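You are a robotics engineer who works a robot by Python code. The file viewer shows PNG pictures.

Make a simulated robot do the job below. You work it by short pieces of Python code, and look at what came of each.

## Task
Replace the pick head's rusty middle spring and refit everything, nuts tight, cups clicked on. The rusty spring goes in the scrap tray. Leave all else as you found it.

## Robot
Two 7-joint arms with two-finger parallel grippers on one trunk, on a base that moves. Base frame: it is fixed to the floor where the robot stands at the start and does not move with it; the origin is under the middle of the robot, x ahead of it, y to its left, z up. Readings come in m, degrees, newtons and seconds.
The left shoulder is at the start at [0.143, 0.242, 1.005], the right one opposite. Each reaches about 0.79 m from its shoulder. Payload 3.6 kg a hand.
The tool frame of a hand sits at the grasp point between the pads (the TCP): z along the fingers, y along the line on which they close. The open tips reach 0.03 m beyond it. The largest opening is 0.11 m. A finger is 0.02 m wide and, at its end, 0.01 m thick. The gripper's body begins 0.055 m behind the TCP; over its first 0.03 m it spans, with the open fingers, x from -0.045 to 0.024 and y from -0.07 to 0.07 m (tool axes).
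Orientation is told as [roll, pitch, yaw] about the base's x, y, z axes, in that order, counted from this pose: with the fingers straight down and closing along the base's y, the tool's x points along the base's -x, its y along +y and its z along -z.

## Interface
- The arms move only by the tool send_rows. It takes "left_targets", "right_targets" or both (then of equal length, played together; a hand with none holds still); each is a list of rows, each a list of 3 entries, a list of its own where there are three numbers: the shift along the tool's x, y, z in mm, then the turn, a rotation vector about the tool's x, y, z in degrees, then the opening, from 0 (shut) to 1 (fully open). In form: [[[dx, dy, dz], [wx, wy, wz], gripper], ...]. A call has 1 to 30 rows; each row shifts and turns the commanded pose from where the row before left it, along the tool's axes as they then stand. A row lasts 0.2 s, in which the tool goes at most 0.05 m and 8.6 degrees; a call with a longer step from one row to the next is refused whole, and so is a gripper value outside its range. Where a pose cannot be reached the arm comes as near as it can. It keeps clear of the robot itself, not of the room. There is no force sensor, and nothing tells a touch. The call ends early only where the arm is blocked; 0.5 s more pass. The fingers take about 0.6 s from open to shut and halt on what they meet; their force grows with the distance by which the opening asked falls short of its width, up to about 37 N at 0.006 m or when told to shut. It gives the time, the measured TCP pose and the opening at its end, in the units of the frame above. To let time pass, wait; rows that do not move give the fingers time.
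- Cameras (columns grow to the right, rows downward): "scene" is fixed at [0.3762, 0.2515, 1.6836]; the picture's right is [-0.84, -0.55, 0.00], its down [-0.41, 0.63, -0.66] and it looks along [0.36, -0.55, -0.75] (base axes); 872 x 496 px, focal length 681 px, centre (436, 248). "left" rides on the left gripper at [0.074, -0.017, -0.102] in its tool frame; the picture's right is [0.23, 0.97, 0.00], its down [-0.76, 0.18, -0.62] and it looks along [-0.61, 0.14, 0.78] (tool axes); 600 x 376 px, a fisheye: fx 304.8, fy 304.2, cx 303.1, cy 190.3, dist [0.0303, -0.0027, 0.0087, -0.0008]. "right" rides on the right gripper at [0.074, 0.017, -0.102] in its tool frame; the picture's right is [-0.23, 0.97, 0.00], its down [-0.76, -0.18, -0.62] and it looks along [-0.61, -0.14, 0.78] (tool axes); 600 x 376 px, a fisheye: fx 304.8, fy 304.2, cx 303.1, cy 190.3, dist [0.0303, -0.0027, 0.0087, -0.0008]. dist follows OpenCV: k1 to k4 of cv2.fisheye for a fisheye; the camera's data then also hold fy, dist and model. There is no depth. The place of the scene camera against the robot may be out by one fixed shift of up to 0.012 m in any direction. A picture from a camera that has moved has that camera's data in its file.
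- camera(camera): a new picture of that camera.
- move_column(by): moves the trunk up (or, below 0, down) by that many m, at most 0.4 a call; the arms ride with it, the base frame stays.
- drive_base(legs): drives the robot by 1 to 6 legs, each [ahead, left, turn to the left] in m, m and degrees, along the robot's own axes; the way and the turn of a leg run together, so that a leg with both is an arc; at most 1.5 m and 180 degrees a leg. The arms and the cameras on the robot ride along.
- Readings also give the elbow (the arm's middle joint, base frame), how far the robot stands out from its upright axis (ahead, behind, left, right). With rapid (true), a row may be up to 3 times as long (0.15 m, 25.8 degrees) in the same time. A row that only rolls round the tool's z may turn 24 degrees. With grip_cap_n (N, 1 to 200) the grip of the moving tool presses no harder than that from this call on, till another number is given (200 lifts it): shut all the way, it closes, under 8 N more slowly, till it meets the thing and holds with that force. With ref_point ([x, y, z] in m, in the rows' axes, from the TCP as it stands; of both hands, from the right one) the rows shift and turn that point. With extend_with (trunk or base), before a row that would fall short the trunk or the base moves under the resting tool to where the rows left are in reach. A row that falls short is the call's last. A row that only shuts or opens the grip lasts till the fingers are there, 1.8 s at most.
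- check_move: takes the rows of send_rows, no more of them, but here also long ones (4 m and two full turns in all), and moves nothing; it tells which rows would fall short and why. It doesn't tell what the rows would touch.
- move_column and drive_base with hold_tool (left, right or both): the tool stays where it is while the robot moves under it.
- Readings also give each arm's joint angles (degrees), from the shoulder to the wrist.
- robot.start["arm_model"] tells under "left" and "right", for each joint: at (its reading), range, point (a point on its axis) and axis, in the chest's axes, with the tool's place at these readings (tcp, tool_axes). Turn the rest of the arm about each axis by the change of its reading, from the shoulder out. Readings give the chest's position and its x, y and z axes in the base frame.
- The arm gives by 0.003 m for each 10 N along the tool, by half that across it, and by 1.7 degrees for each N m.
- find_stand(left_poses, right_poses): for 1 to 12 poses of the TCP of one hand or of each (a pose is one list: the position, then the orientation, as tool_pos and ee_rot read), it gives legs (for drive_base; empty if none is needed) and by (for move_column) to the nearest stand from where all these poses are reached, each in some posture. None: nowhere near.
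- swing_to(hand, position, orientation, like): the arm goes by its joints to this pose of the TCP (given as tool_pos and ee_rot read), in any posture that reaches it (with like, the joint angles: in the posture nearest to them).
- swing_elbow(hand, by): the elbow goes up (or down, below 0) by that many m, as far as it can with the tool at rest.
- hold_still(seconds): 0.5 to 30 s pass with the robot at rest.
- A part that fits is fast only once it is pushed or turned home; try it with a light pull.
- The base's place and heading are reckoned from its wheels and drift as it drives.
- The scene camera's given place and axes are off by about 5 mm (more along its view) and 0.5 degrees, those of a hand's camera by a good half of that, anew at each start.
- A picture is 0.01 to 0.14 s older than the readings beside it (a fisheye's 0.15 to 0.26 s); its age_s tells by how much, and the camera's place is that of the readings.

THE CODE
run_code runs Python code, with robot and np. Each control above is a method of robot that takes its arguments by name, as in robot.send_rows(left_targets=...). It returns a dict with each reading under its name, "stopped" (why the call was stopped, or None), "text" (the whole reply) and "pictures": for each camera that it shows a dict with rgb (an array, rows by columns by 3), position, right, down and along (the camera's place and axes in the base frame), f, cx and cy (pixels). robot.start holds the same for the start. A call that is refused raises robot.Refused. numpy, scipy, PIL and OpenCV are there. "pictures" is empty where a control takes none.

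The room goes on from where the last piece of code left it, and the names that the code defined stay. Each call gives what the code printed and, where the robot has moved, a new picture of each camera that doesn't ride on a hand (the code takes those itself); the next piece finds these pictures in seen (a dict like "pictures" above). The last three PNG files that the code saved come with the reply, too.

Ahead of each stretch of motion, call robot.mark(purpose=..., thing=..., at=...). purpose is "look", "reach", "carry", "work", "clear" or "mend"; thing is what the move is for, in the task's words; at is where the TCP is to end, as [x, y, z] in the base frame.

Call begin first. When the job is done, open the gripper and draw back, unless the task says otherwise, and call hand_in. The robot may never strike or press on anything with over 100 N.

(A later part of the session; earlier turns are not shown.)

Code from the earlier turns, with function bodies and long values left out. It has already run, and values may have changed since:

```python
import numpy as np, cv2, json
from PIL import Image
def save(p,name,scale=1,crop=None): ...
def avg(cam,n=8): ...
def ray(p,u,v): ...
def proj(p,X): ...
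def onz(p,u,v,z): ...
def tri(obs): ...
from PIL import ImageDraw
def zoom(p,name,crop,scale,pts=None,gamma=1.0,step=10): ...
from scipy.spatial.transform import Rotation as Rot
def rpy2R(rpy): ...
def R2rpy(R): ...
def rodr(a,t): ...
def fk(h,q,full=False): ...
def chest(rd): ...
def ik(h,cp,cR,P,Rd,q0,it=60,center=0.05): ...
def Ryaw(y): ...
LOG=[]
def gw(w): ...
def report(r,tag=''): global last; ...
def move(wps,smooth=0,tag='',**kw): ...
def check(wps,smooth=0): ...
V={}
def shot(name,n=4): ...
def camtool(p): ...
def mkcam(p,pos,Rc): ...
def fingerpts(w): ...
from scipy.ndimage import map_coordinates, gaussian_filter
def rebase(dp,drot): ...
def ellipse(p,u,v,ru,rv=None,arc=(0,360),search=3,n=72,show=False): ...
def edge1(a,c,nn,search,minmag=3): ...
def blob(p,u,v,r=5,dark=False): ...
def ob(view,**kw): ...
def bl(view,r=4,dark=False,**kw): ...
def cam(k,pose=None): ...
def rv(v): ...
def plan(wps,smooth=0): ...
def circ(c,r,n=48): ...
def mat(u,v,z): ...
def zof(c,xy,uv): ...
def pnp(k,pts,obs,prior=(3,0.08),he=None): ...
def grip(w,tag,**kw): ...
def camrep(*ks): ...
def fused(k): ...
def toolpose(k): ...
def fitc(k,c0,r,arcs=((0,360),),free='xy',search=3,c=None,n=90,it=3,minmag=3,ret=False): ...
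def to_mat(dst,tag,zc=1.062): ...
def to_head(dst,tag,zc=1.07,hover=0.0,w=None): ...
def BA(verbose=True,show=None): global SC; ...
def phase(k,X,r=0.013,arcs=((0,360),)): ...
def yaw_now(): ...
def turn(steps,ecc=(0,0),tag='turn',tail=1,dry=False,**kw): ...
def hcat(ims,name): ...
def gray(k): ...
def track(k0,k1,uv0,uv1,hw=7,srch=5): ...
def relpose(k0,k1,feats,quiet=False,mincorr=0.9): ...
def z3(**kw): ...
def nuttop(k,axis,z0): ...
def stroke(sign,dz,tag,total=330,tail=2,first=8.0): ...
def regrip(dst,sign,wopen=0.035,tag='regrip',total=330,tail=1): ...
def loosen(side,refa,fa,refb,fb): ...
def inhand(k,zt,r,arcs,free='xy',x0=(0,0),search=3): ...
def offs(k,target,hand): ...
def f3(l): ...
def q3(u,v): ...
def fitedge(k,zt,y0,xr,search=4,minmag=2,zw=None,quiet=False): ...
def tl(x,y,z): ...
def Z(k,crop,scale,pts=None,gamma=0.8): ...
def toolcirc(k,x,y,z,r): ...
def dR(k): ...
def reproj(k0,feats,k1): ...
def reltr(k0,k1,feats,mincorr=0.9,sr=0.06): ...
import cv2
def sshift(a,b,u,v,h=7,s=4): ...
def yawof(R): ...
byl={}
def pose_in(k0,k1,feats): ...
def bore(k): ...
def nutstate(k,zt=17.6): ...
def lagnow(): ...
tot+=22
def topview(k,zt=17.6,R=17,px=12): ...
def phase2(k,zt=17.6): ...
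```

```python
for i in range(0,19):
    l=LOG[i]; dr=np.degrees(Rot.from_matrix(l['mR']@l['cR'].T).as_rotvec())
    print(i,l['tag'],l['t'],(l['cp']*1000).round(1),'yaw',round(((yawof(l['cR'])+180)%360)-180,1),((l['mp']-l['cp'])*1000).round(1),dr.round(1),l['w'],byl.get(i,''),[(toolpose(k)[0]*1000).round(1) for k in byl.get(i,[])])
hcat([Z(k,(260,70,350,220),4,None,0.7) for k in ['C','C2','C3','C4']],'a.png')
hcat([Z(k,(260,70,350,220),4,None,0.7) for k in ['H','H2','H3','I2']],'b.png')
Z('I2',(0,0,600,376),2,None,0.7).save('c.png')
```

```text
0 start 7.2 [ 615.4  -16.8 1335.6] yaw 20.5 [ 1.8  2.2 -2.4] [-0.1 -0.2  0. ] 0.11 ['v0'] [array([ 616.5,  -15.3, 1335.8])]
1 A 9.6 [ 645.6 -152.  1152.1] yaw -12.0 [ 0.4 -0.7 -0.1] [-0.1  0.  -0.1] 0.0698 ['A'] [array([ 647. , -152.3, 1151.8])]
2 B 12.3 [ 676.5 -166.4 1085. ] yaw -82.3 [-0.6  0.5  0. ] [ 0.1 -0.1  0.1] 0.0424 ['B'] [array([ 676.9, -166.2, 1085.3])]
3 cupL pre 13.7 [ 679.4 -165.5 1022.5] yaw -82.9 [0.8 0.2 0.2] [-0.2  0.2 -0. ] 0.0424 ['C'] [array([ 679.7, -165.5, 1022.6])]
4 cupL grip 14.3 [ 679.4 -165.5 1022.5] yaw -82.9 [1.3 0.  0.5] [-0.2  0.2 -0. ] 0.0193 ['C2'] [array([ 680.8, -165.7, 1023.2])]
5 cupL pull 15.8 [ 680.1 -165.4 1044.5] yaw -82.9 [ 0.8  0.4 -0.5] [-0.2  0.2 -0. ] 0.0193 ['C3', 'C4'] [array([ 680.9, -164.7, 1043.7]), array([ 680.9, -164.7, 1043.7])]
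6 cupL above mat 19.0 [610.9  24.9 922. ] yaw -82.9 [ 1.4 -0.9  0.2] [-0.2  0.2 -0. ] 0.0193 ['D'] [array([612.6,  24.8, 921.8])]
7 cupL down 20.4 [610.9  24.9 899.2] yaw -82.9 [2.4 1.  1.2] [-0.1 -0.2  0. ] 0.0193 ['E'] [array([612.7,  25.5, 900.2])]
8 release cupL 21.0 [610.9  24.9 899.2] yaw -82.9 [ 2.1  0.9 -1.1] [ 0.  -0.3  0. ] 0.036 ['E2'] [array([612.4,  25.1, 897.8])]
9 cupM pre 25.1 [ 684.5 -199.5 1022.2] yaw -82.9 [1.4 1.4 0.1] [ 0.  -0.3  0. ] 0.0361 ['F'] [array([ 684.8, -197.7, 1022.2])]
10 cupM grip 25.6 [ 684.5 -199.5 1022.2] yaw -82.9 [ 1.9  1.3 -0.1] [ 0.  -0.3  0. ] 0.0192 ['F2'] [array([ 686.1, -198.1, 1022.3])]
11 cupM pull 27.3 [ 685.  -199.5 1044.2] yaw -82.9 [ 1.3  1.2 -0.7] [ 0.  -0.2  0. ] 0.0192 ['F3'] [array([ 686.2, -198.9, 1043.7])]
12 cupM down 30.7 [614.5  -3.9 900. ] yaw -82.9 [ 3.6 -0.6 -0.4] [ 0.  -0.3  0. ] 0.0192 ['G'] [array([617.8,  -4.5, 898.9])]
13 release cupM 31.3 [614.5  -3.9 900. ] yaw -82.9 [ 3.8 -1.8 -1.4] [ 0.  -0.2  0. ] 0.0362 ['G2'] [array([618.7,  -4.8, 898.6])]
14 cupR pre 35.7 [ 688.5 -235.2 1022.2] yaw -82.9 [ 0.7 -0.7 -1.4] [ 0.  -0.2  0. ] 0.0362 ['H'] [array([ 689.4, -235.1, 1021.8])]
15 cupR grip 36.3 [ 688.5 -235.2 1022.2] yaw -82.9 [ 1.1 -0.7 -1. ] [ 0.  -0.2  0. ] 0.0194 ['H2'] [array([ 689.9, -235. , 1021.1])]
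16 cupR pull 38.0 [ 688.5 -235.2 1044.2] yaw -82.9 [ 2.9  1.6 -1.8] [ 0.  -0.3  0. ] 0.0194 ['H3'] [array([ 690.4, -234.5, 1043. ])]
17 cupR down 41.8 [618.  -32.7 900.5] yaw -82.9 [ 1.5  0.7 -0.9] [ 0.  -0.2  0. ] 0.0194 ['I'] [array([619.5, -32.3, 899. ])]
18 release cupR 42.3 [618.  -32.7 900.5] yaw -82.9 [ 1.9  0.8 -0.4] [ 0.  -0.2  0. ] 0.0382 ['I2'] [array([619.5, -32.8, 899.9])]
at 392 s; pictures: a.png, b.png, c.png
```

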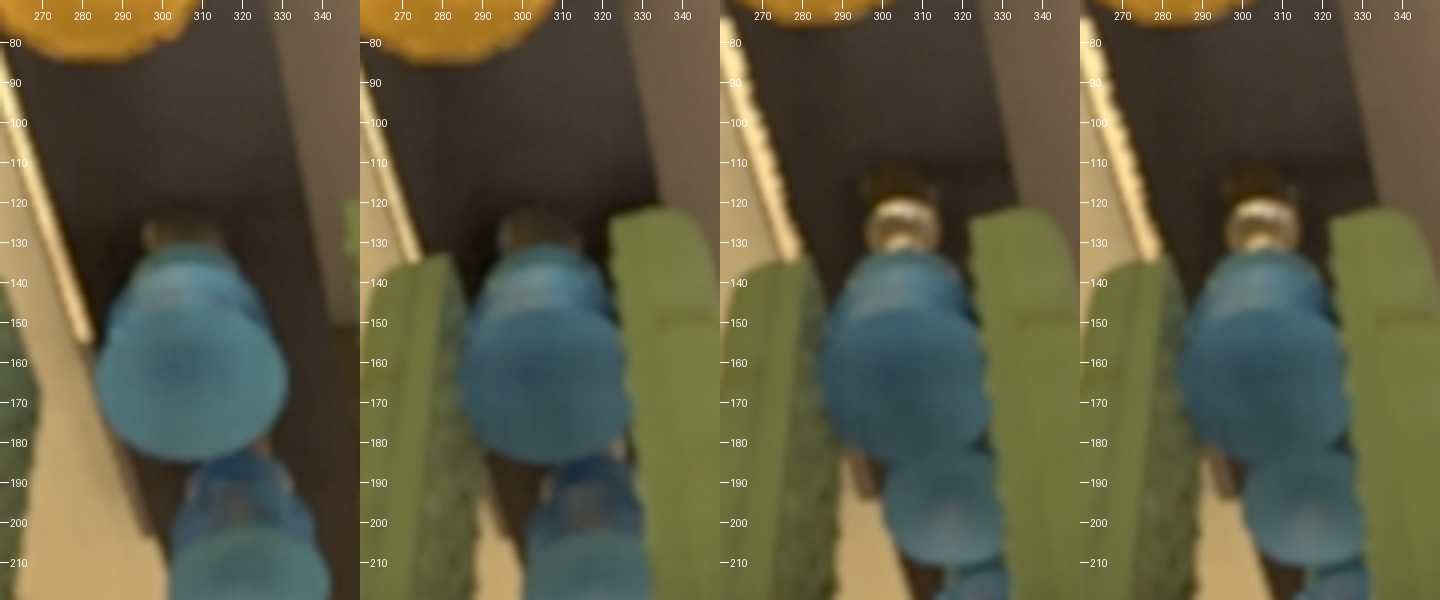

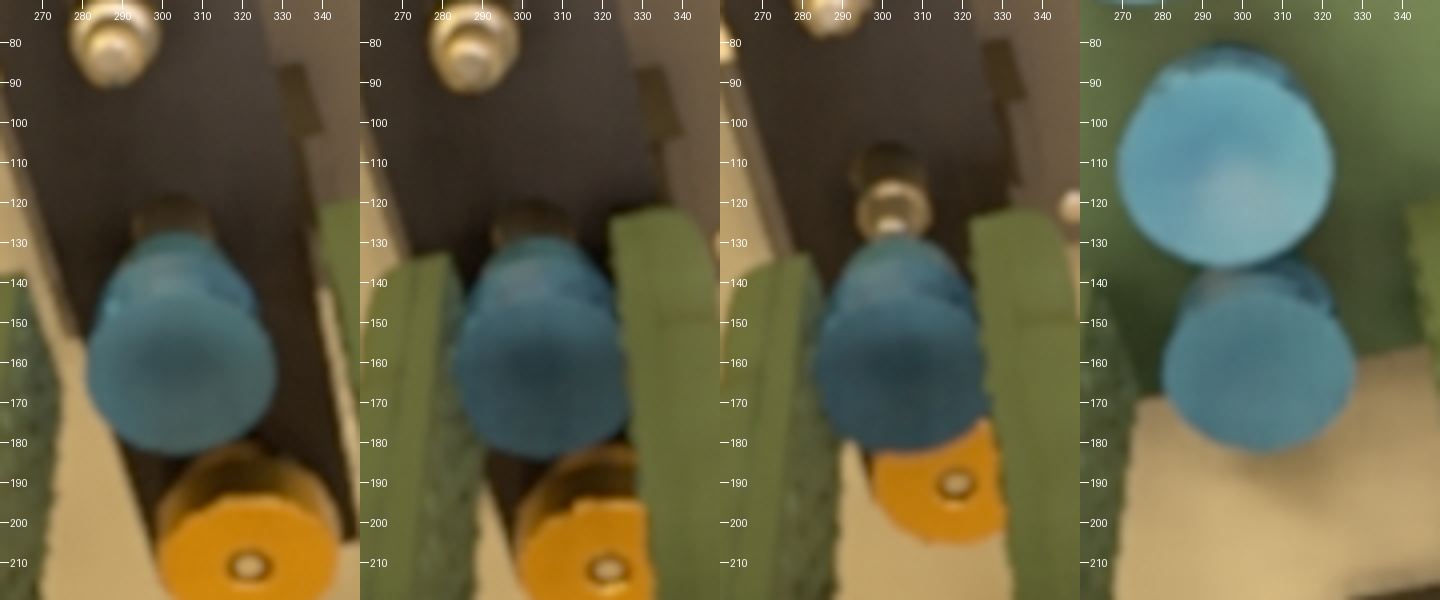

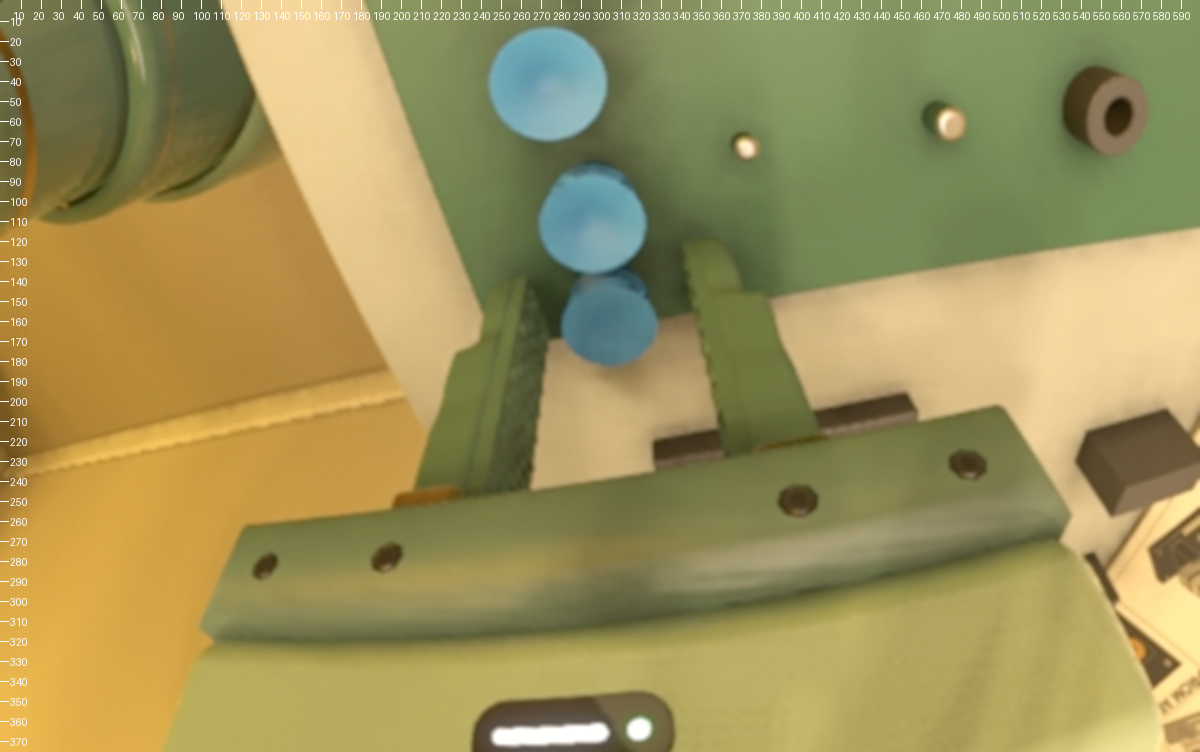

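```python
robot.mark(purpose='clear',thing='right nut',at=[0.694,-0.281,1.035])
move([dict(w=0.036,n=1),dict(d=[0,0,0.02],n=1)],0,'nutR2 release')
robot.mark(purpose='reach',thing='right cup',at=[0.6189,-0.0307,0.9008])
p=np.array([0.6166,-0.0310,0.9015])
wps=[dict(p=[0.690,-0.272,1.05],yaw=-201.5,n=1),dict(p=[0.672,-0.18,1.055],yaw=-167.5,n=4),dict(p=[0.642,-0.075,1.04],yaw=-133.5,n=4),dict(p=p+[0.004,-0.003,0.075],yaw=-99.8,n=4),dict(p=p+[0,0,0.04],yaw=-82.9,n=2),dict(p=p+[0,0,0.022],n=1),dict(n=2)]
move(wps,1,'cupR2 hover')
shot('DG',8); camrep('DG')
FI2=[(372,72,.873),(474,61,.8755),(555,57,.8785),(273,42,.8886),(296,111,.8886),(200,40,.866),(480,132,.866),(453,198,.871),(540,228,.892),(583,206,.892)]
relpose('I2','DG',FI2)
f=fitc('DG',[0.6189,-0.0307,0.8886],0.011,((60,300),),'xy',search=5)
Z('DG',(200,0,450,220),4,f['uv'],0.7).save('b.png')
```

```text
[194] nutR2 release t=393.3 cmd=[ 691.7 -281.5 1032. ] meas-cmd=[ 0.2 -0.9 -1.1] drot=[-0.01 -0.22  0.1 ] w=0.0362 q=[  96   99  -96  114 -124  102   34] stop=None
[195] cupR2 hover t=397.2 cmd=[616.6 -31.  923.5] meas-cmd=[ 2.5 -0.8 -2.7] drot=[-0.2  -0.03  0.2 ] w=0.0362 q=[  82   59 -107  127 -138   86  -30] stop=None
DG cam [ 3.7 -1.9 -1.8] [-0.21  0.09  0.14] meas [ 2.5 -0.8 -2.7] [-0.2  -0.03  0.2 ] fk [ 0.7  0.6 -1.8] [-0.14 -0.06  0.08] 0.184
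  DG vs I2: n=10/10 rms=0.59 T=[619.27 -31.7  921.64] T-cmd=[ 2.67 -0.7  -1.86] sd=[0.15 0.15 0.22]
  DG circle W=[618.8 -31.3 888.6] r=11.00 tool=[ 0.23  0.04 33.04] n=60/60 mad=0.15
at 397 s; pictures: scene, b.png
```

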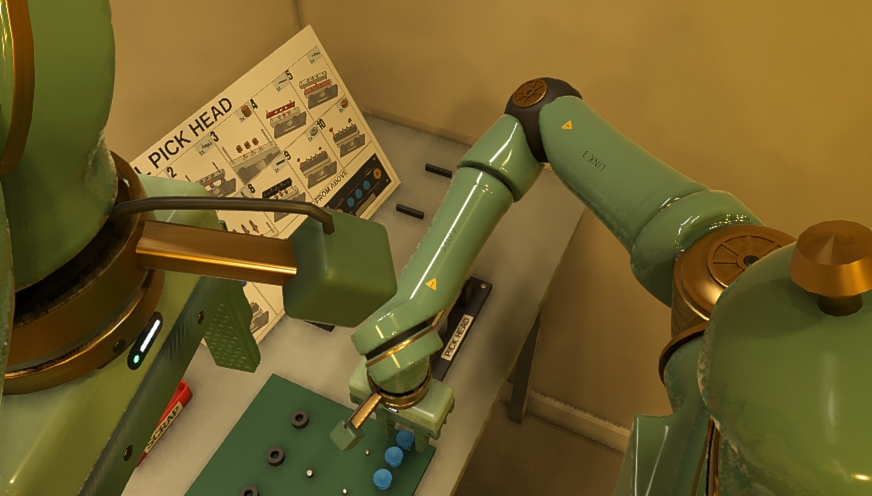

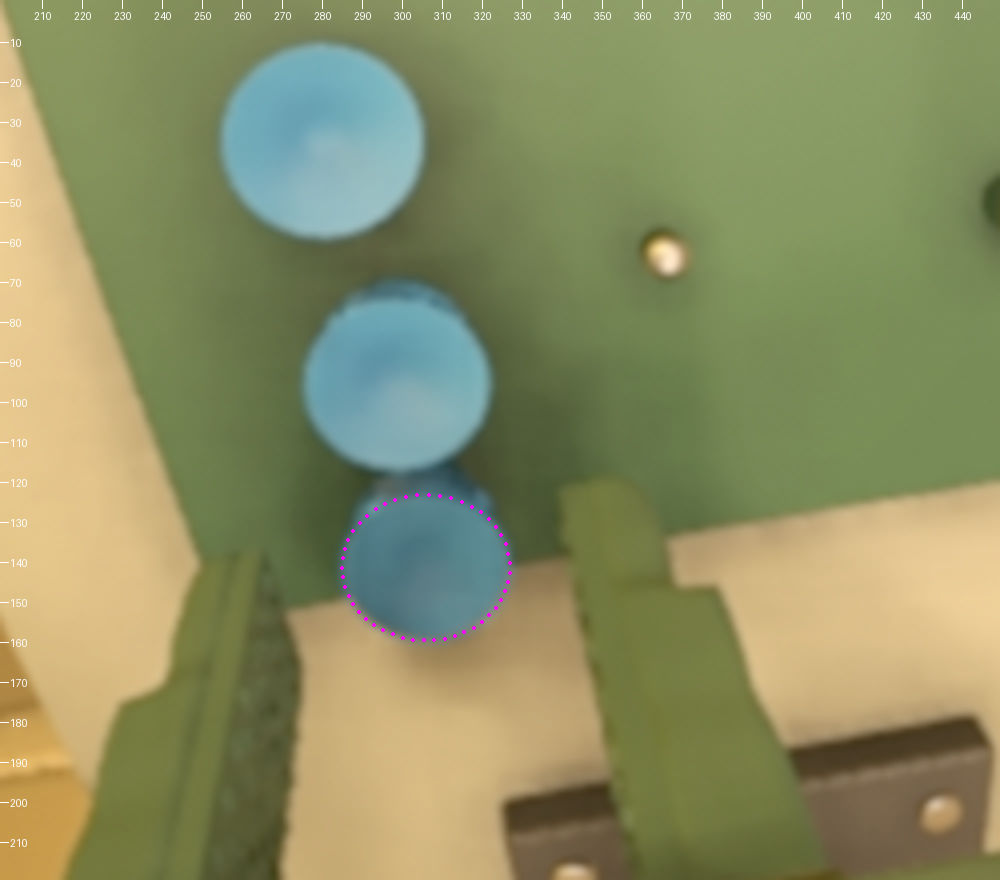

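```python
move([dict(p=[0.6166,-0.0307,0.9026],n=3),dict(n=1)],0,'cupR2 pre')
grip(0.010,'cupR2 grip')
shot('DH',6); relpose('I2','DH',FI2)
ztC=(toolpose('DH')[0][2]-0.8886)*1000; print(ztC)
f=inhand('DH',ztC,0.011,((110,250),),'xy',(0,0))
for uv in [(400,160),(459,163),(506,168)]: print(onz(cam('CW'),uv[0],uv[1],0.9974))
robot.mark(purpose='carry',thing='right cup',at=[0.689,-0.233,1.022])
q=np.array([0.6865,-0.2335])
wps=[dict(d=[0,0,0.02],n=1),dict(d=[0,0,0.04],n=1),dict(p=[0.632,-0.06,1.03],v=42),dict(p=[0.665,-0.15,1.062],v=42),dict(p=np.r_[q,1.058],v=32),dict(p=np.r_[q,1.0445],n=2),dict(n=3)]
move(wps,1,'cupR2 over')
shot('DI',8); camrep('DI')
f=inhand('DI',ztC,0.011,((110,250),),'xy',(0,0))
hcat([Z('DI',(270,85,345,195),6,f['uv'],0.7),Z('H3',(270,85,345,195),6,None,0.7)],'a.png')
Z('DI',(0,0,600,376),2,None,0.7).save('b.png')
```

```text
[196] cupR2 pre t=398.2 cmd=[616.6 -30.7 902.6] meas-cmd=[ 0.3  1.5 -0.5] drot=[-0.2  -0.02 -0.  ] w=0.0362 q=[  80   58 -108  125 -140   84  -28] stop=None
[197] cupR2 grip t=398.8 cmd=[616.6 -30.7 902.6] meas-cmd=[ 2.   1.1 -0.8] drot=[-0.2  -0.02 -0.  ] w=0.0193 q=[  80   58 -108  125 -139   84  -28] stop=None
   shift in tool axes mm [-0.61  1.64  0.3 ] cam [-0.12  0.99 -1.1 ]
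  DH vs I2: n=10/10 rms=0.36 T=[618.43 -30.2  902.04] T-cmd=[ 1.83  0.5  -0.56] sd=[0.09 0.13 0.17]
13.444713615760385
  DH circle W=[618.3 -31.8 888.6] r=11.00 tool=[-1.57 -0.28 13.45] n=33/35 mad=0.08
[ 0.6863 -0.2352  0.9974]
[ 0.6822 -0.2012  0.9974]
[ 0.6795 -0.1682  0.9974]
[198] cupR2 over t=402.1 cmd=[ 686.5 -233.5 1044.5] meas-cmd=[-0.1  0.8  0.2] drot=[-0.2  -0.02 -0.  ] w=0.0193 q=[ 102   94 -101  119 -126  105  -84] stop=None
DI cam [2.3 0.1 0.2] [-0.15 -0.    0.09] meas [-0.1  0.8  0.2] [-0.2  -0.02 -0.  ] fk [-0.2 -0.4  1. ] [-0.2  -0.02 -0.  ] 0.183
  DI circle W=[ 686.8 -234.1 1031.4] r=11.00 tool=[-1.5  -0.45 13.45] n=33/35 mad=0.16
at 402 s; pictures: scene, a.png, b.png
```

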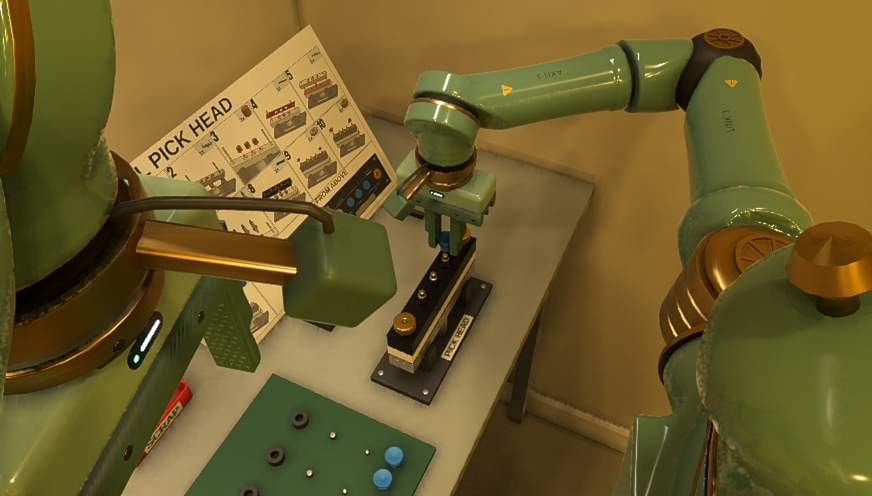

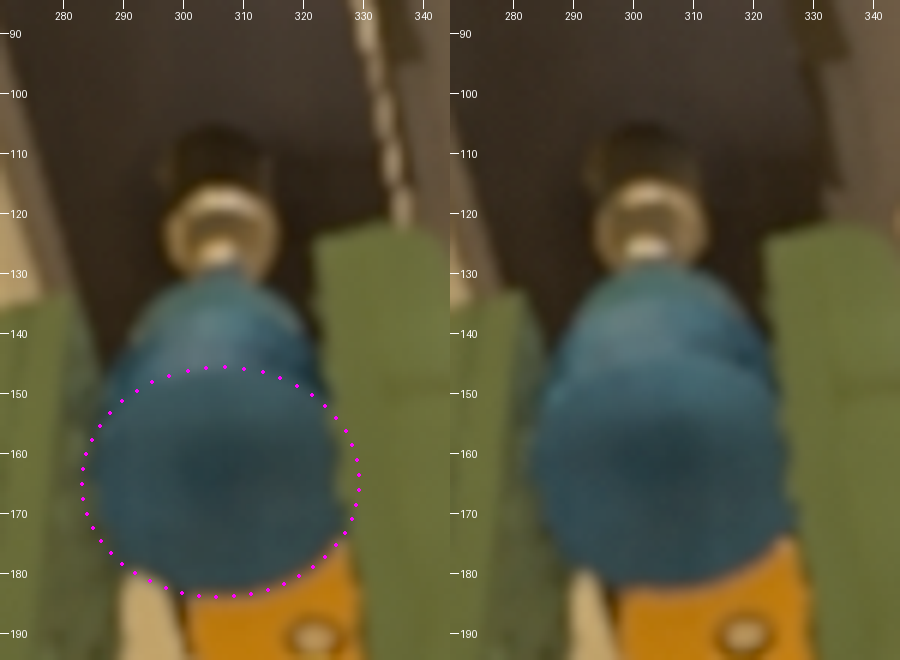

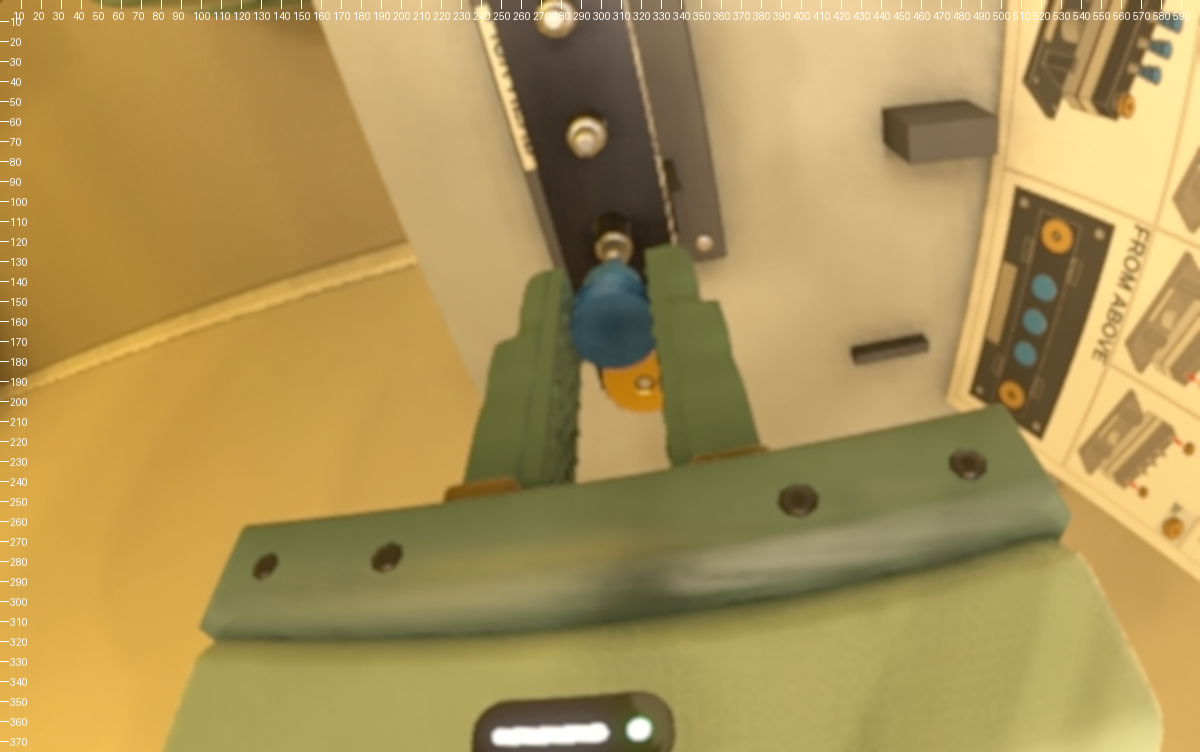

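```python
FDI=[(292,68,0.9974),(277,11,.9974),(351,120,.8726),(361,127,.871),(442,55,.892),(455,79,.866),(482,50,.892),(427,176,.873),(461,171,.873),(474,198,.8645),(527,117,.90),(505,196,.885),(335,87,.91),(321,190,.9938),(185,75,.8645),(263,83,.872)]
s=fitc('DI',[0.687,-0.2335,0.9905],0.005,((-110,110),),'xy',search=3)
s2=fitc('DI',s['X'],0.005,((-110,110),),'xyr',search=2)
sm=fitc('DI',[0.683,-0.2,0.9905],0.005,((-130,130),),'xy',search=3)
d=offs('DI',s['X'],np.array([-1.5,-0.4,34.5])/1000)
# calibration on the removal
for k2,k3 in [('H2','H3'),('C2','C3'),('F2','F3')]:
    T,Rt=toolpose(k3); s3=fitc(k3,np.r_[T[:2],0.9905],0.005,((-110,110),),'xy',search=4)
    zt=(toolpose(k2)[0][2]-1.0105)*1000
    a=inhand(k2,zt,0.011,((110,250),),'xy',(0,0)); b=inhand(k3,zt,0.011,((110,250),),'xy',(0,0))
    print(k2,'stem - seated cup',((s3['X']-a['X'])*1000).round(2))
hcat([Z('DI',(285,100,325,140),12,s['uv'],0.7),Z('DI',(272,45,312,85),12,sm['uv'],0.7)],'a.png')
```

```text
DI circle W=[ 687.5 -232.2  990.5] r=5.00 tool=[ 0.44  0.46 54.3 ] n=55/55 mad=0.25
  DI circle W=[ 687.7 -232.6  990.5] r=5.34 tool=[ 0.06  0.56 54.3 ] n=55/55 mad=0.09
  DI circle W=[ 683.8 -198.   990.5] r=5.00 tool=[34.85  1.01 54.2 ] n=65/65 mad=0.16
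  target - held part (mm) [  0.61   1.97 -19.81]
  H3 circle W=[ 689.3 -232.3  990.5] r=5.00 tool=[ 2.31 -1.2  52.49] n=55/55 mad=0.28
  H2 circle W=[ 689.7 -234.2 1010.5] r=11.00 tool=[ 0.88 -0.22 10.58] n=33/35 mad=0.14
  H3 circle W=[ 690.1 -233.3 1032.4] r=11.00 tool=[ 1.29 -0.23 10.58] n=32/35 mad=0.10
H2 stem - seated cup [ -0.39   1.91 -20.  ]
  C3 circle W=[ 680.3 -166.2  990.5] r=5.00 tool=[-1.2  -0.74 53.21] n=55/55 mad=0.18
  C2 circle W=[ 680.6 -167.6 1010.5] r=11.00 tool=[-1.81 -0.39 12.73] n=32/35 mad=0.11
  C3 circle W=[ 680.7 -166.4 1031. ] r=11.00 tool=[-1.63 -0.4  12.73] n=22/35 mad=0.15
C2 stem - seated cup [ -0.31   1.46 -20.  ]
  F3 circle W=[ 685.  -199.2  990.5] r=5.00 tool=[-0.22 -1.45 53.17] n=55/55 mad=0.27
  F2 circle W=[ 685.9 -200.3 1010.5] r=11.00 tool=[-2.23 -0.56 11.75] n=35/35 mad=0.23
  F3 circle W=[ 686.1 -200.7 1031.9] r=11.00 tool=[-1.83 -0.38 11.75] n=18/35 mad=0.48
F2 stem - seated cup [ -0.84   1.1  -20.  ]
at 402 s; pictures: a.png
```

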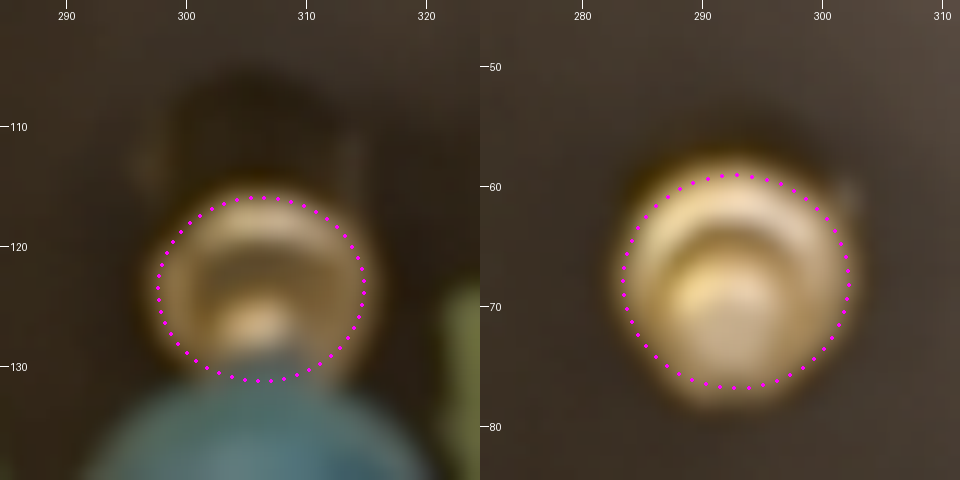

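```python
tgt=toolpose('DI')[0][:2]*1000+[0.7,0.5]; print(tgt)
move([dict(p=[0.6866,-0.2331,1.0340],n=3),dict(n=2)],0,'cupR2 align')
shot('DJ',8); relpose('DI','DJ',FDI)
print('target - hand',(tgt-toolpose('DJ')[0][:2]*1000).round(2))
hcat([Z('DJ',(270,95,345,195),7,None,0.7)],'a.png')
```

```text
[ 687.7973 -232.0598]
[199] cupR2 align t=403.2 cmd=[ 686.6 -233.1 1034. ] meas-cmd=[ 0.9  0.  -0.1] drot=[-0.21  0.07 -0.  ] w=0.0193 q=[ 100   94 -102  119 -125  102  -83] stop=None
  DJ vs DI: n=15/16 rms=0.76 T=[ 687.21 -233.65 1032.79] T-cmd=[ 0.61 -0.55 -1.21] sd=[0.09 0.12 0.28]
target - hand [0.58 1.59]
at 403 s; pictures: scene, a.png
```

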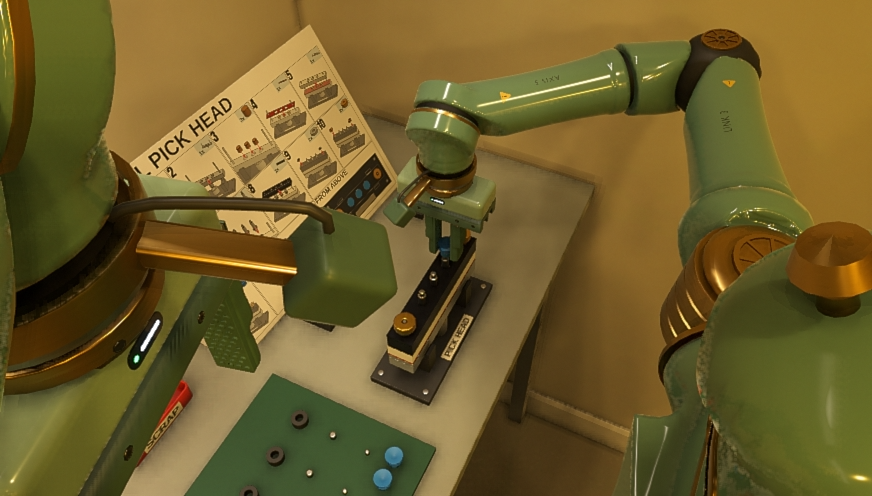

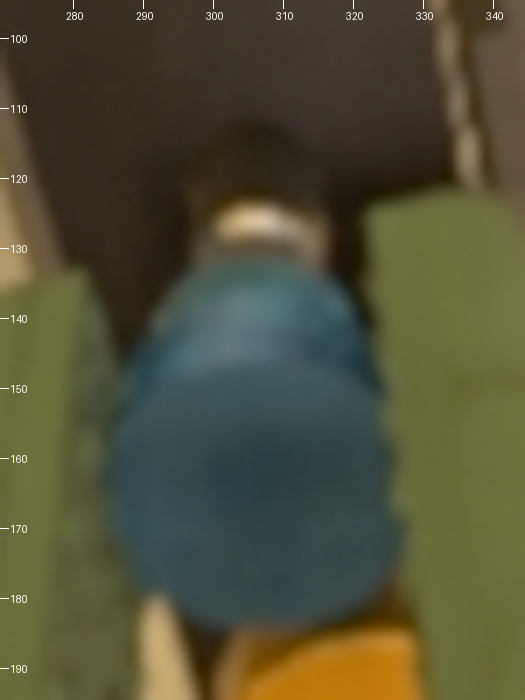

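```python
def resid(k0,k1,feats):
    c0=cam(k0);c1=cam(k1)
    for u,v,z in feats:
        P_=onz(c0,u,v,z); t=track(k0,k1,(u,v),proj(c1,P_))
        if t is None: print((u,v),None); continue
        print((u,v),(t[0]-proj(c1,P_)).round(2),round(t[1],2),np.linalg.eigvalsh(t[2]).round(2))
resid('DI','DJ',FDI)
FDI=[f for f in FDI if f[:2] not in [(321,190),(277,11),(335,87),(263,83)]]
relpose('DI','DJ',FDI); print(dR('DI'),dR('DJ'))
print('target - hand',(tgt-toolpose('DJ')[0][:2]*1000).round(2))
s=fitc('DJ',[0.6875,-0.2322,0.9905],0.005,((-60,60),),'xy',search=2)
sm=fitc('DJ',[0.6838,-0.198,0.9905],0.005,((-130,130),),'xy',search=3)
```

```text
(292, 68) [-0.02 -0.13] 0.95 [0.75 1.  ]
(277, 11) None
(351, 120) [0.09 0.04] 0.99 [0.91 1.  ]
(361, 127) [0.09 0.09] 1.0 [0.36 1.  ]
(442, 55) [-0.53 -0.24] 1.0 [0.52 1.  ]
(455, 79) [0.8  0.61] 1.0 [0.28 1.  ]
(482, 50) [-0.6  -0.08] 1.0 [0.1 1. ]
(427, 176) [-0.16 -0.12] 1.0 [0.49 1.  ]
(461, 171) [ 0.13 -0.06] 1.0 [0.41 1.  ]
(474, 198) [ 1.07 -5.55] 0.9 [0.41 1.  ]
(527, 117) [0.1  0.22] 0.99 [0.54 1.  ]
(505, 196) [0.46 0.56] 0.97 [0.7 1. ]
(335, 87) [-0.21 -0.91] 0.95 [0.06 1.  ]
(321, 190) [0.15 0.31] 0.94 [0.66 1.  ]
(185, 75) [-1.04 -3.46] 1.0 [0. 1.]
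(263, 83) [-0.92 -0.06] 0.97 [0.14 1.  ]
  DJ vs DI: n=12/12 rms=0.81 T=[ 687.31 -233.55 1033.37] T-cmd=[ 0.71 -0.45 -0.63] sd=[0.1  0.1  0.23]
[-0.17 -0.01 -0.04] [-0.09  0.09 -0.06]
target - hand [0.48 1.49]
  DJ circle W=[ 687.6 -232.8  990.5] r=5.00 tool=[ 0.79  0.42 42.87] n=30/30 mad=0.09
  DJ circle W=[ 683.9 -198.3  990.5] r=5.00 tool=[35.47  1.06 42.82] n=65/65 mad=0.15
at 403 s; pictures: none, as the robot has not moved
```

```python
FDI=[f for f in FDI if f[:2] not in [(474,198),(505,196)]]
tgt=tgt+[0.05,-0.35]
move([dict(p=[0.6870,-0.2320,1.0335],n=1),dict(p=[0.6869,-0.2320,1.0280],n=3),dict(n=2)],0,'cupR2 on')
shot('DK',8); relpose('DI','DK',FDI); camrep('DK')
print('target - hand',(tgt-toolpose('DK')[0][:2]*1000).round(2))
f=inhand('DK',ztC,0.011,((110,250),),'xy',(-1.5,0))
hcat([Z('DK',(270,95,345,195),7,None,0.7),Z('H2',(270,95,345,195),7,None,0.7)],'a.png')
```

```text
[200] cupR2 on t=404.5 cmd=[ 686.9 -232.  1028. ] meas-cmd=[ 0.9 -0.8 -0.7] drot=[-0.1  -0.01 -0.  ] w=0.0193 q=[ 100   94 -102  118 -125  100  -82] stop=None
  DK vs DI: n=9/10 rms=0.28 T=[ 688.53 -232.66 1027.49] T-cmd=[ 1.63 -0.66 -0.51] sd=[0.35 0.36 0.28]
DK cam [ 2.1 -1.5 -1.6] [-0.16 -0.02  0.06] meas [ 0.9 -0.8 -0.7] [-0.1  -0.01 -0.  ] fk [ 0.1 -2.2 -0.5] [-0.12 -0.01 -0.08] 0.183
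target - hand [-0.69  0.25]
  DK circle W=[ 688.5 -234.7 1014.1] r=11.00 tool=[-2.05 -0.28 13.45] n=33/35 mad=0.14
at 405 s; pictures: scene, a.png
```

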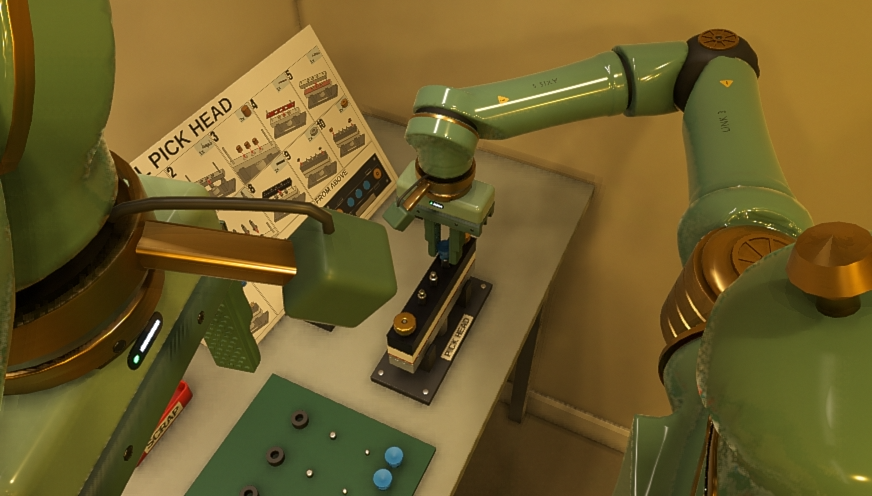

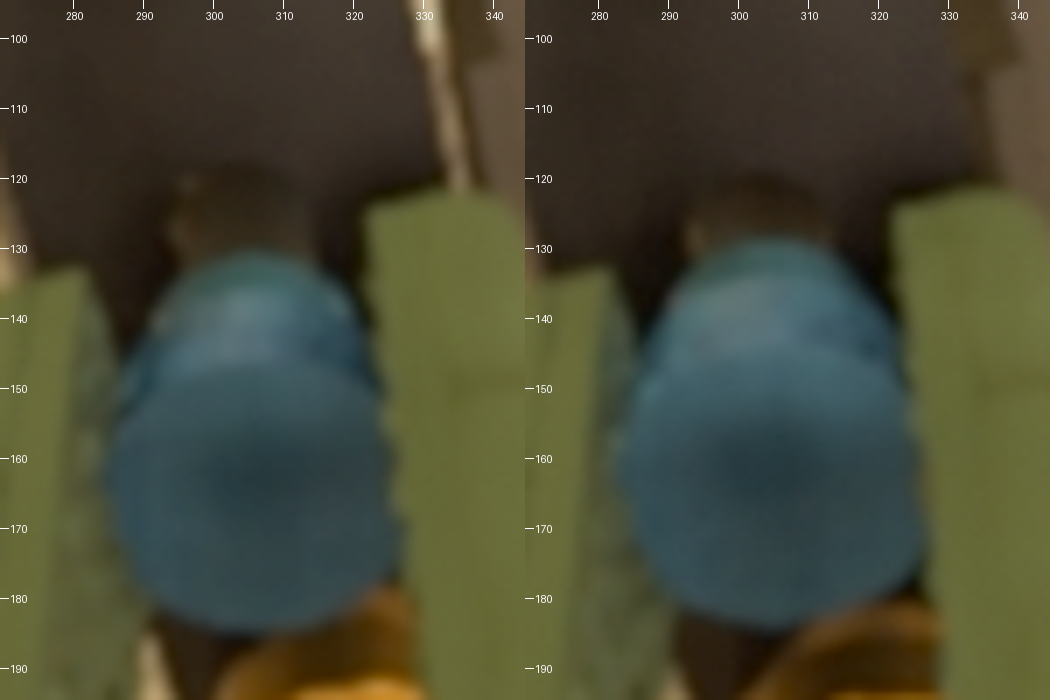

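```python
robot.mark(purpose='work',thing='right cup',at=[0.688,-0.2325,1.024])
move([dict(p=[0.6864,-0.2318,1.0190],n=4),dict(n=2)],0,'cupR2 press')
shot('DL',8); relpose('DI','DL',FDI); camrep('DL')
print('target - hand',(tgt-toolpose('DL')[0][:2]*1000).round(2))
f=inhand('DL',ztC,0.011,((110,250),),'xy',(-1.5,0))
s=avg('scene',8); V['sDL']=s
hcat([Z('DL',(270,95,345,195),7,None,0.7),Z(s,(415,225,475,295),10,None,0.7)],'a.png')
```

```text
[201] cupR2 press t=405.8 cmd=[ 686.4 -231.8 1019. ] meas-cmd=[1.5 0.9 4.8] drot=[-0.36 -0.35  0.  ] w=0.0193 q=[  99   93 -102  119 -125   99  -82] stop=None
  DL vs DI: n=9/10 rms=0.40 T=[ 688.17 -230.76 1025.55] T-cmd=[1.77 1.04 6.55] sd=[0.38 0.44 0.32]
DL cam [3.6 0.1 5.2] [-0.32 -0.43  0.  ] meas [1.5 0.9 4.8] [-0.36 -0.35  0.  ] fk [1.8 0.3 6. ] [-0.32 -0.45  0.1 ] 0.182
target - hand [-0.32 -1.65]
  DL circle W=[ 688.2 -232.8 1012.1] r=11.00 tool=[-2.02 -0.31 13.44] n=34/35 mad=0.10
at 406 s; pictures: scene, a.png
```

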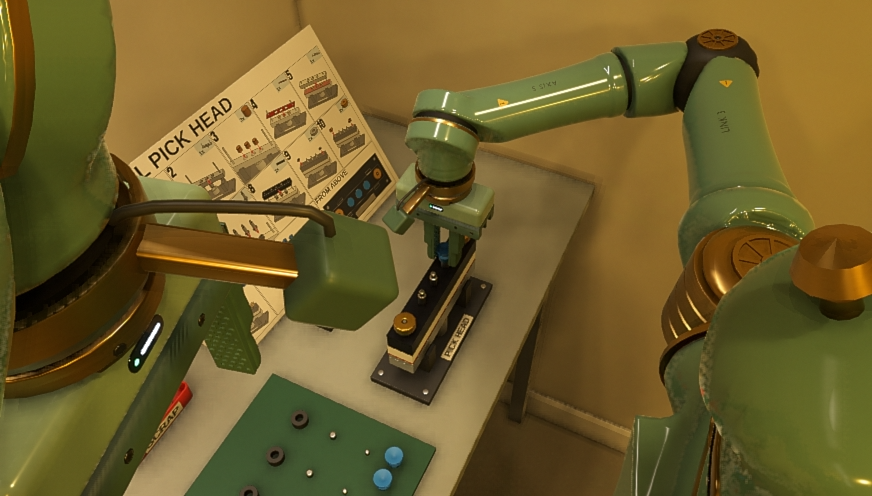

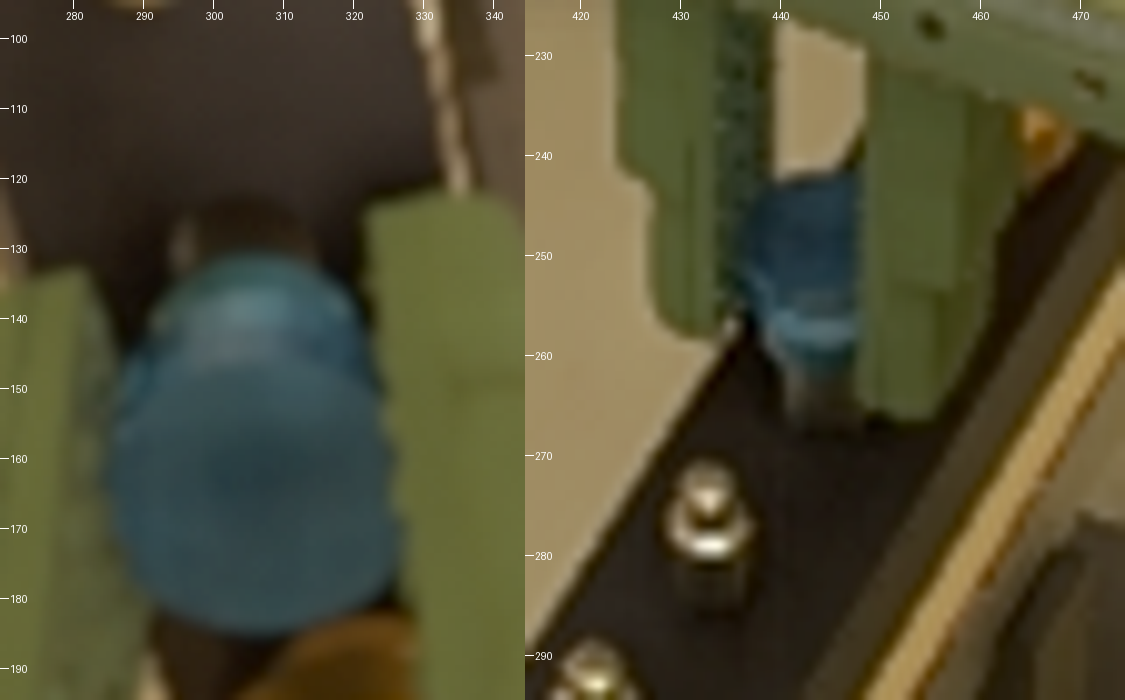

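```python
names=[n for n,v in globals().items() if isinstance(v,dict) and 'rgb' in v]; print(names)
print([ (n,np.round(globals()[n]['position'],3)) for n in names])
FH=reproj('DI',FDI,'DL')
for k in ['H','H2','H3']: reltr('DL',k,FH)
reltr('DL','DK',FH); reltr('DL','DI',FH)
def cupfit(k,z0):
    T,Rt=toolpose(k)
    a=inhand(k,z0,0.011,((-50,50),(130,230)),'xyr',(-1,0)); b=inhand(k,z0+21,0.0075,((-60,60),),'xy',(-1,0)); return a,b
for k,z0 in [('H2',12),('H3',12),('DI',12),('DL',12)]: cupfit(k,z0)
```

```text
['S', 'R', 'S0', 'L0', 'R0', 'c', 'R1', 'L1', 'R2', 'L2', 'A', 'v0', 'p_', 'B', 'SC', 'S1', 'S2', 'Sx', 'S3', 'S4', 'S5', 'S6', 'S7', 'cv', 'cA', 'S8', 'S9', 's', 'c1', 'c0']
[('S', array([0.376, 0.252, 1.684])), ('R', array([ 0.269, -0.215,  1.187])), ('S0', array([0.376, 0.252, 1.684])), ('L0', array([0.275, 0.002, 1.281])), ('R0', array([ 0.269, -0.215,  1.187])), ('c', array([0.691, 0.057, 1.021])), ('R1', array([ 0.269, -0.214,  1.436])), ('L1', array([0.274, 0.002, 1.53 ])), ('R2', array([ 0.544, -0.027,  1.436])), ('L2', array([0.472, 0.18 , 1.531])), ('A', array([ 0.58 , -0.124,  1.256])), ('v0', array([ 0.544, -0.027,  1.436])), ('p_', array([ 0.705, -0.207,  1.109])), ('B', array([ 0.685, -0.092,  1.187])), ('SC', array([0.38 , 0.266, 1.681])), ('S1', array([0.376, 0.252, 1.684])), ('S2', array([0.376, 0.252, 1.684])), ('Sx', array([0.376, 0.252, 1.684])), ('S3', array([0.376, 0.252, 1.684])), ('S4', array([0.376, 0.252, 1.684])), ('S5', array([0.376, 0.252, 1.684])), ('S6', array([0.376, 0.252, 1.684])), ('S7', array([0.376, 0.252, 1.684])), ('cv', array([ 0.538, -0.028,  1.443])), ('cA', array([ 0.575, -0.12 ,  1.259])), ('S8', array([0.376, 0.252, 1.684])), ('S9', array([0.376, 0.252, 1.684])), ('s', array([0.376, 0.252, 1.684])), ('c1', array([ 0.596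, -0.13 ,  1.12 ])), ('c0', array([ 0.595, -0.131,  1.135]))]
  H-DL: n=8 rms=0.17 dT=[ 0.58 -3.02 -2.34] dR=[ 0.22  0.11 -0.16]
  H2-DL: n=10 rms=0.17 dT=[ 1.   -2.4  -2.26] dR=[ 0.11  0.21 -0.07]
  H3-DL: n=9 rms=0.47 dT=[ 1.81 -3.51 18.41] dR=[0.45 0.1  0.06]
  DK-DL: n=10 rms=0.12 dT=[ 0.37 -1.98  1.98] dR=[0.14 0.39 0.01]
  DI-DL: n=9 rms=0.40 dT=[-0.92 -1.94 19.61] dR=[0.14 0.39 0.1 ]
  H2 circle W=[ 689.7 -235.2 1009.1] r=11.08 tool=[-0.12 -0.35 12.  ] n=43/50 mad=0.26
  H2 circle W=[ 691.4 -235.3  988.1] r=7.50 tool=[-0.48  1.31 33.01] n=18/30 mad=0.98
  H3 circle W=[ 690.  -234.5 1031. ] r=10.90 tool=[ 0.08 -0.54 12.  ] n=45/50 mad=0.20
  H3 circle W=[ 689.9 -233.8 1010. ] r=7.50 tool=[ 0.78 -0.6  33.  ] n=29/30 mad=0.10
  DI circle W=[ 686.9 -233.3 1032.8] r=10.75 tool=[-0.71 -0.24 12.  ] n=46/50 mad=0.13
  DI circle W=[ 686.9 -233.3 1011.8] r=7.50 tool=[-0.61 -0.31 33.  ] n=22/30 mad=0.11
  DL circle W=[ 688.4 -231.7 1013.6] r=11.04 tool=[-0.94  0.07 12.  ] n=47/50 mad=0.21
  DL circle W=[ 688.3 -231.6  992.6] r=7.50 tool=[-0.72 -0.2  33.  ] n=28/30 mad=0.12
at 406 s; pictures: none, as the robot has not moved
```

```python
move([dict(p=[0.6864,-0.2320,1.0285],n=3),dict(n=2)],0,'cupR2 pull')
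shot('DM',8); camrep('DM'); reltr('DL','DM',FH); reltr('DK','DM',reproj('DI',FDI,'DK'))
cupfit('DM',12)
s=avg('scene',8); V['sDM']=s
hcat([Z('DM',(270,95,345,195),5,None,0.7),Z('DK',(270,95,345,195),5,None,0.7),Z(s,(415,225,475,295),8,None,0.7)],'a.png')
```

```text
[202] cupR2 pull t=406.9 cmd=[ 686.4 -232.  1028.5] meas-cmd=[ 2.9  1.4 -1.2] drot=[ 0. -0. -0.] w=0.0193 q=[  99   93 -102  119 -125  100  -82] stop=None
DM cam [ 2.9 -0.9 -1.8] [-0.09 -0.03 -0.01] meas [ 2.9  1.4 -1.2] [ 0. -0. -0.] fk [ 2.3  0.4 -1.3] [-0.09  0.01  0.06] 0.182
  DM-DL: n=10 rms=0.11 dT=[ 0.29 -0.44  2.53] dR=[ 0.24  0.46 -0.02]
  DM-DK: n=10 rms=0.05 dT=[-0.14  1.43  0.11] dR=[ 0.08  0.01 -0.03]
  DM circle W=[ 689.1 -232.2 1015.1] r=11.07 tool=[-1.02  0.2  12.  ] n=45/50 mad=0.31
  DM circle W=[ 688.7 -232.   994.1] r=7.50 tool=[-0.73 -0.17 33.  ] n=30/30 mad=0.06
at 407 s; pictures: scene, a.png
```

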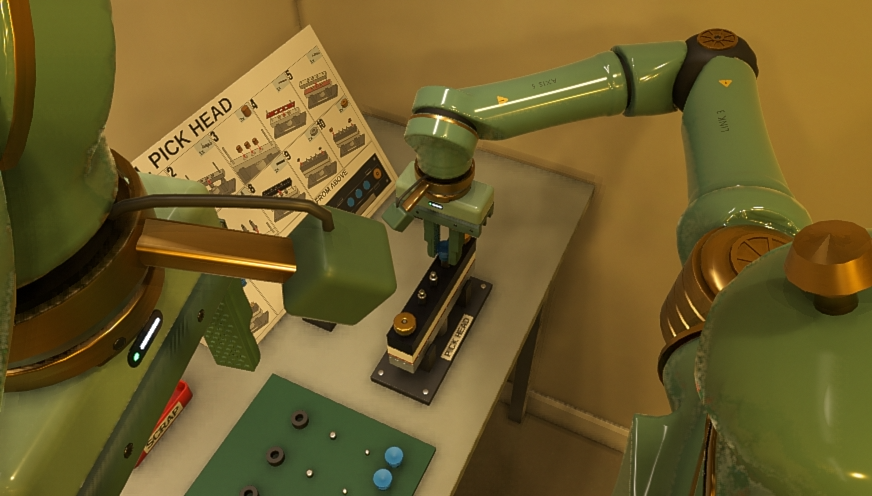

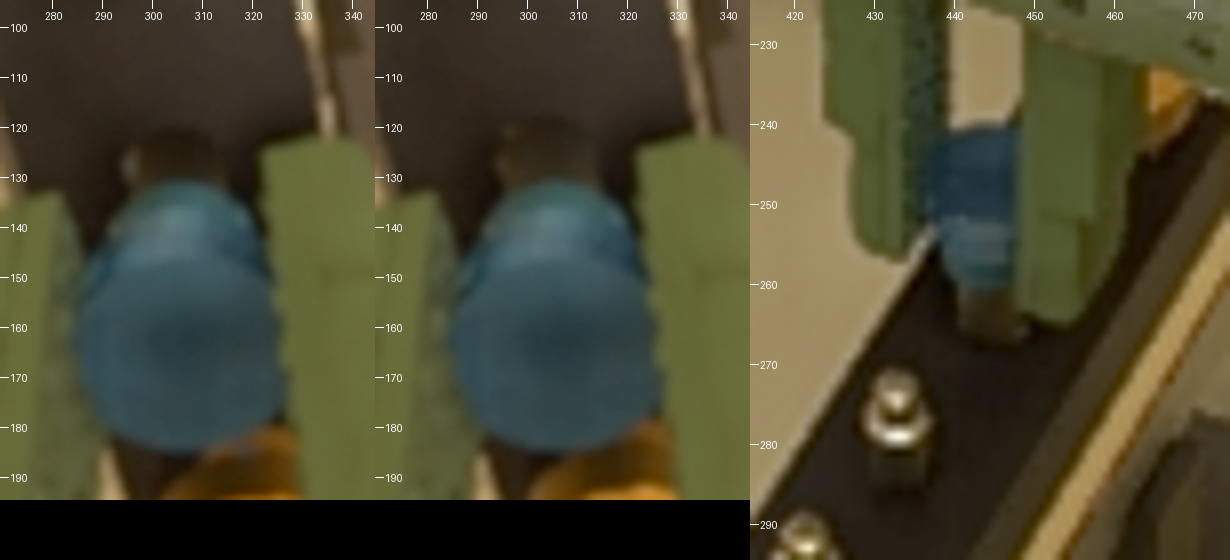

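```python
move([dict(p=[0.6862,-0.2322,1.0305],n=1),dict(n=2)],0,'cupR2 pull2')
shot('DN',8); camrep('DN'); reltr('DM','DN',reproj('DI',FDI,'DK'))
cupfit('DN',12)
s=avg('scene',8); V['sDN']=s
hcat([Z('DN',(270,95,345,195),5,None,0.7),Z('DJ',(270,95,345,195),5,None,0.7),Z(s,(415,225,475,295),8,None,0.7)],'a.png')
```

```text
[203] cupR2 pull2 t=407.7 cmd=[ 686.2 -232.2 1030.5] meas-cmd=[2.8 1.2 0.8] drot=[-0.1  -0.01 -0.  ] w=0.0193 q=[  99   93 -101  119 -125  101  -82] stop=None
DN cam [ 4.3 -1.  -0.2] [-0.05 -0.14  0.02] meas [2.8 1.2 0.8] [-0.1  -0.01 -0.  ] fk [2.9 0.8 0.6] [-0.13 -0.08 -0.03] 0.199
  DN-DM: n=10 rms=0.08 dT=[-0.27  1.07  4.12] dR=[-0.08 -0.08 -0.01]
  DN circle W=[ 689.5 -232.6 1018.9] r=11.08 tool=[-0.97  0.13 12.  ] n=46/50 mad=0.24
  DN circle W=[ 689.2 -232.1  997.9] r=7.50 tool=[-0.44 -0.16 33.  ] n=30/30 mad=0.28
at 408 s; pictures: scene, a.png
```

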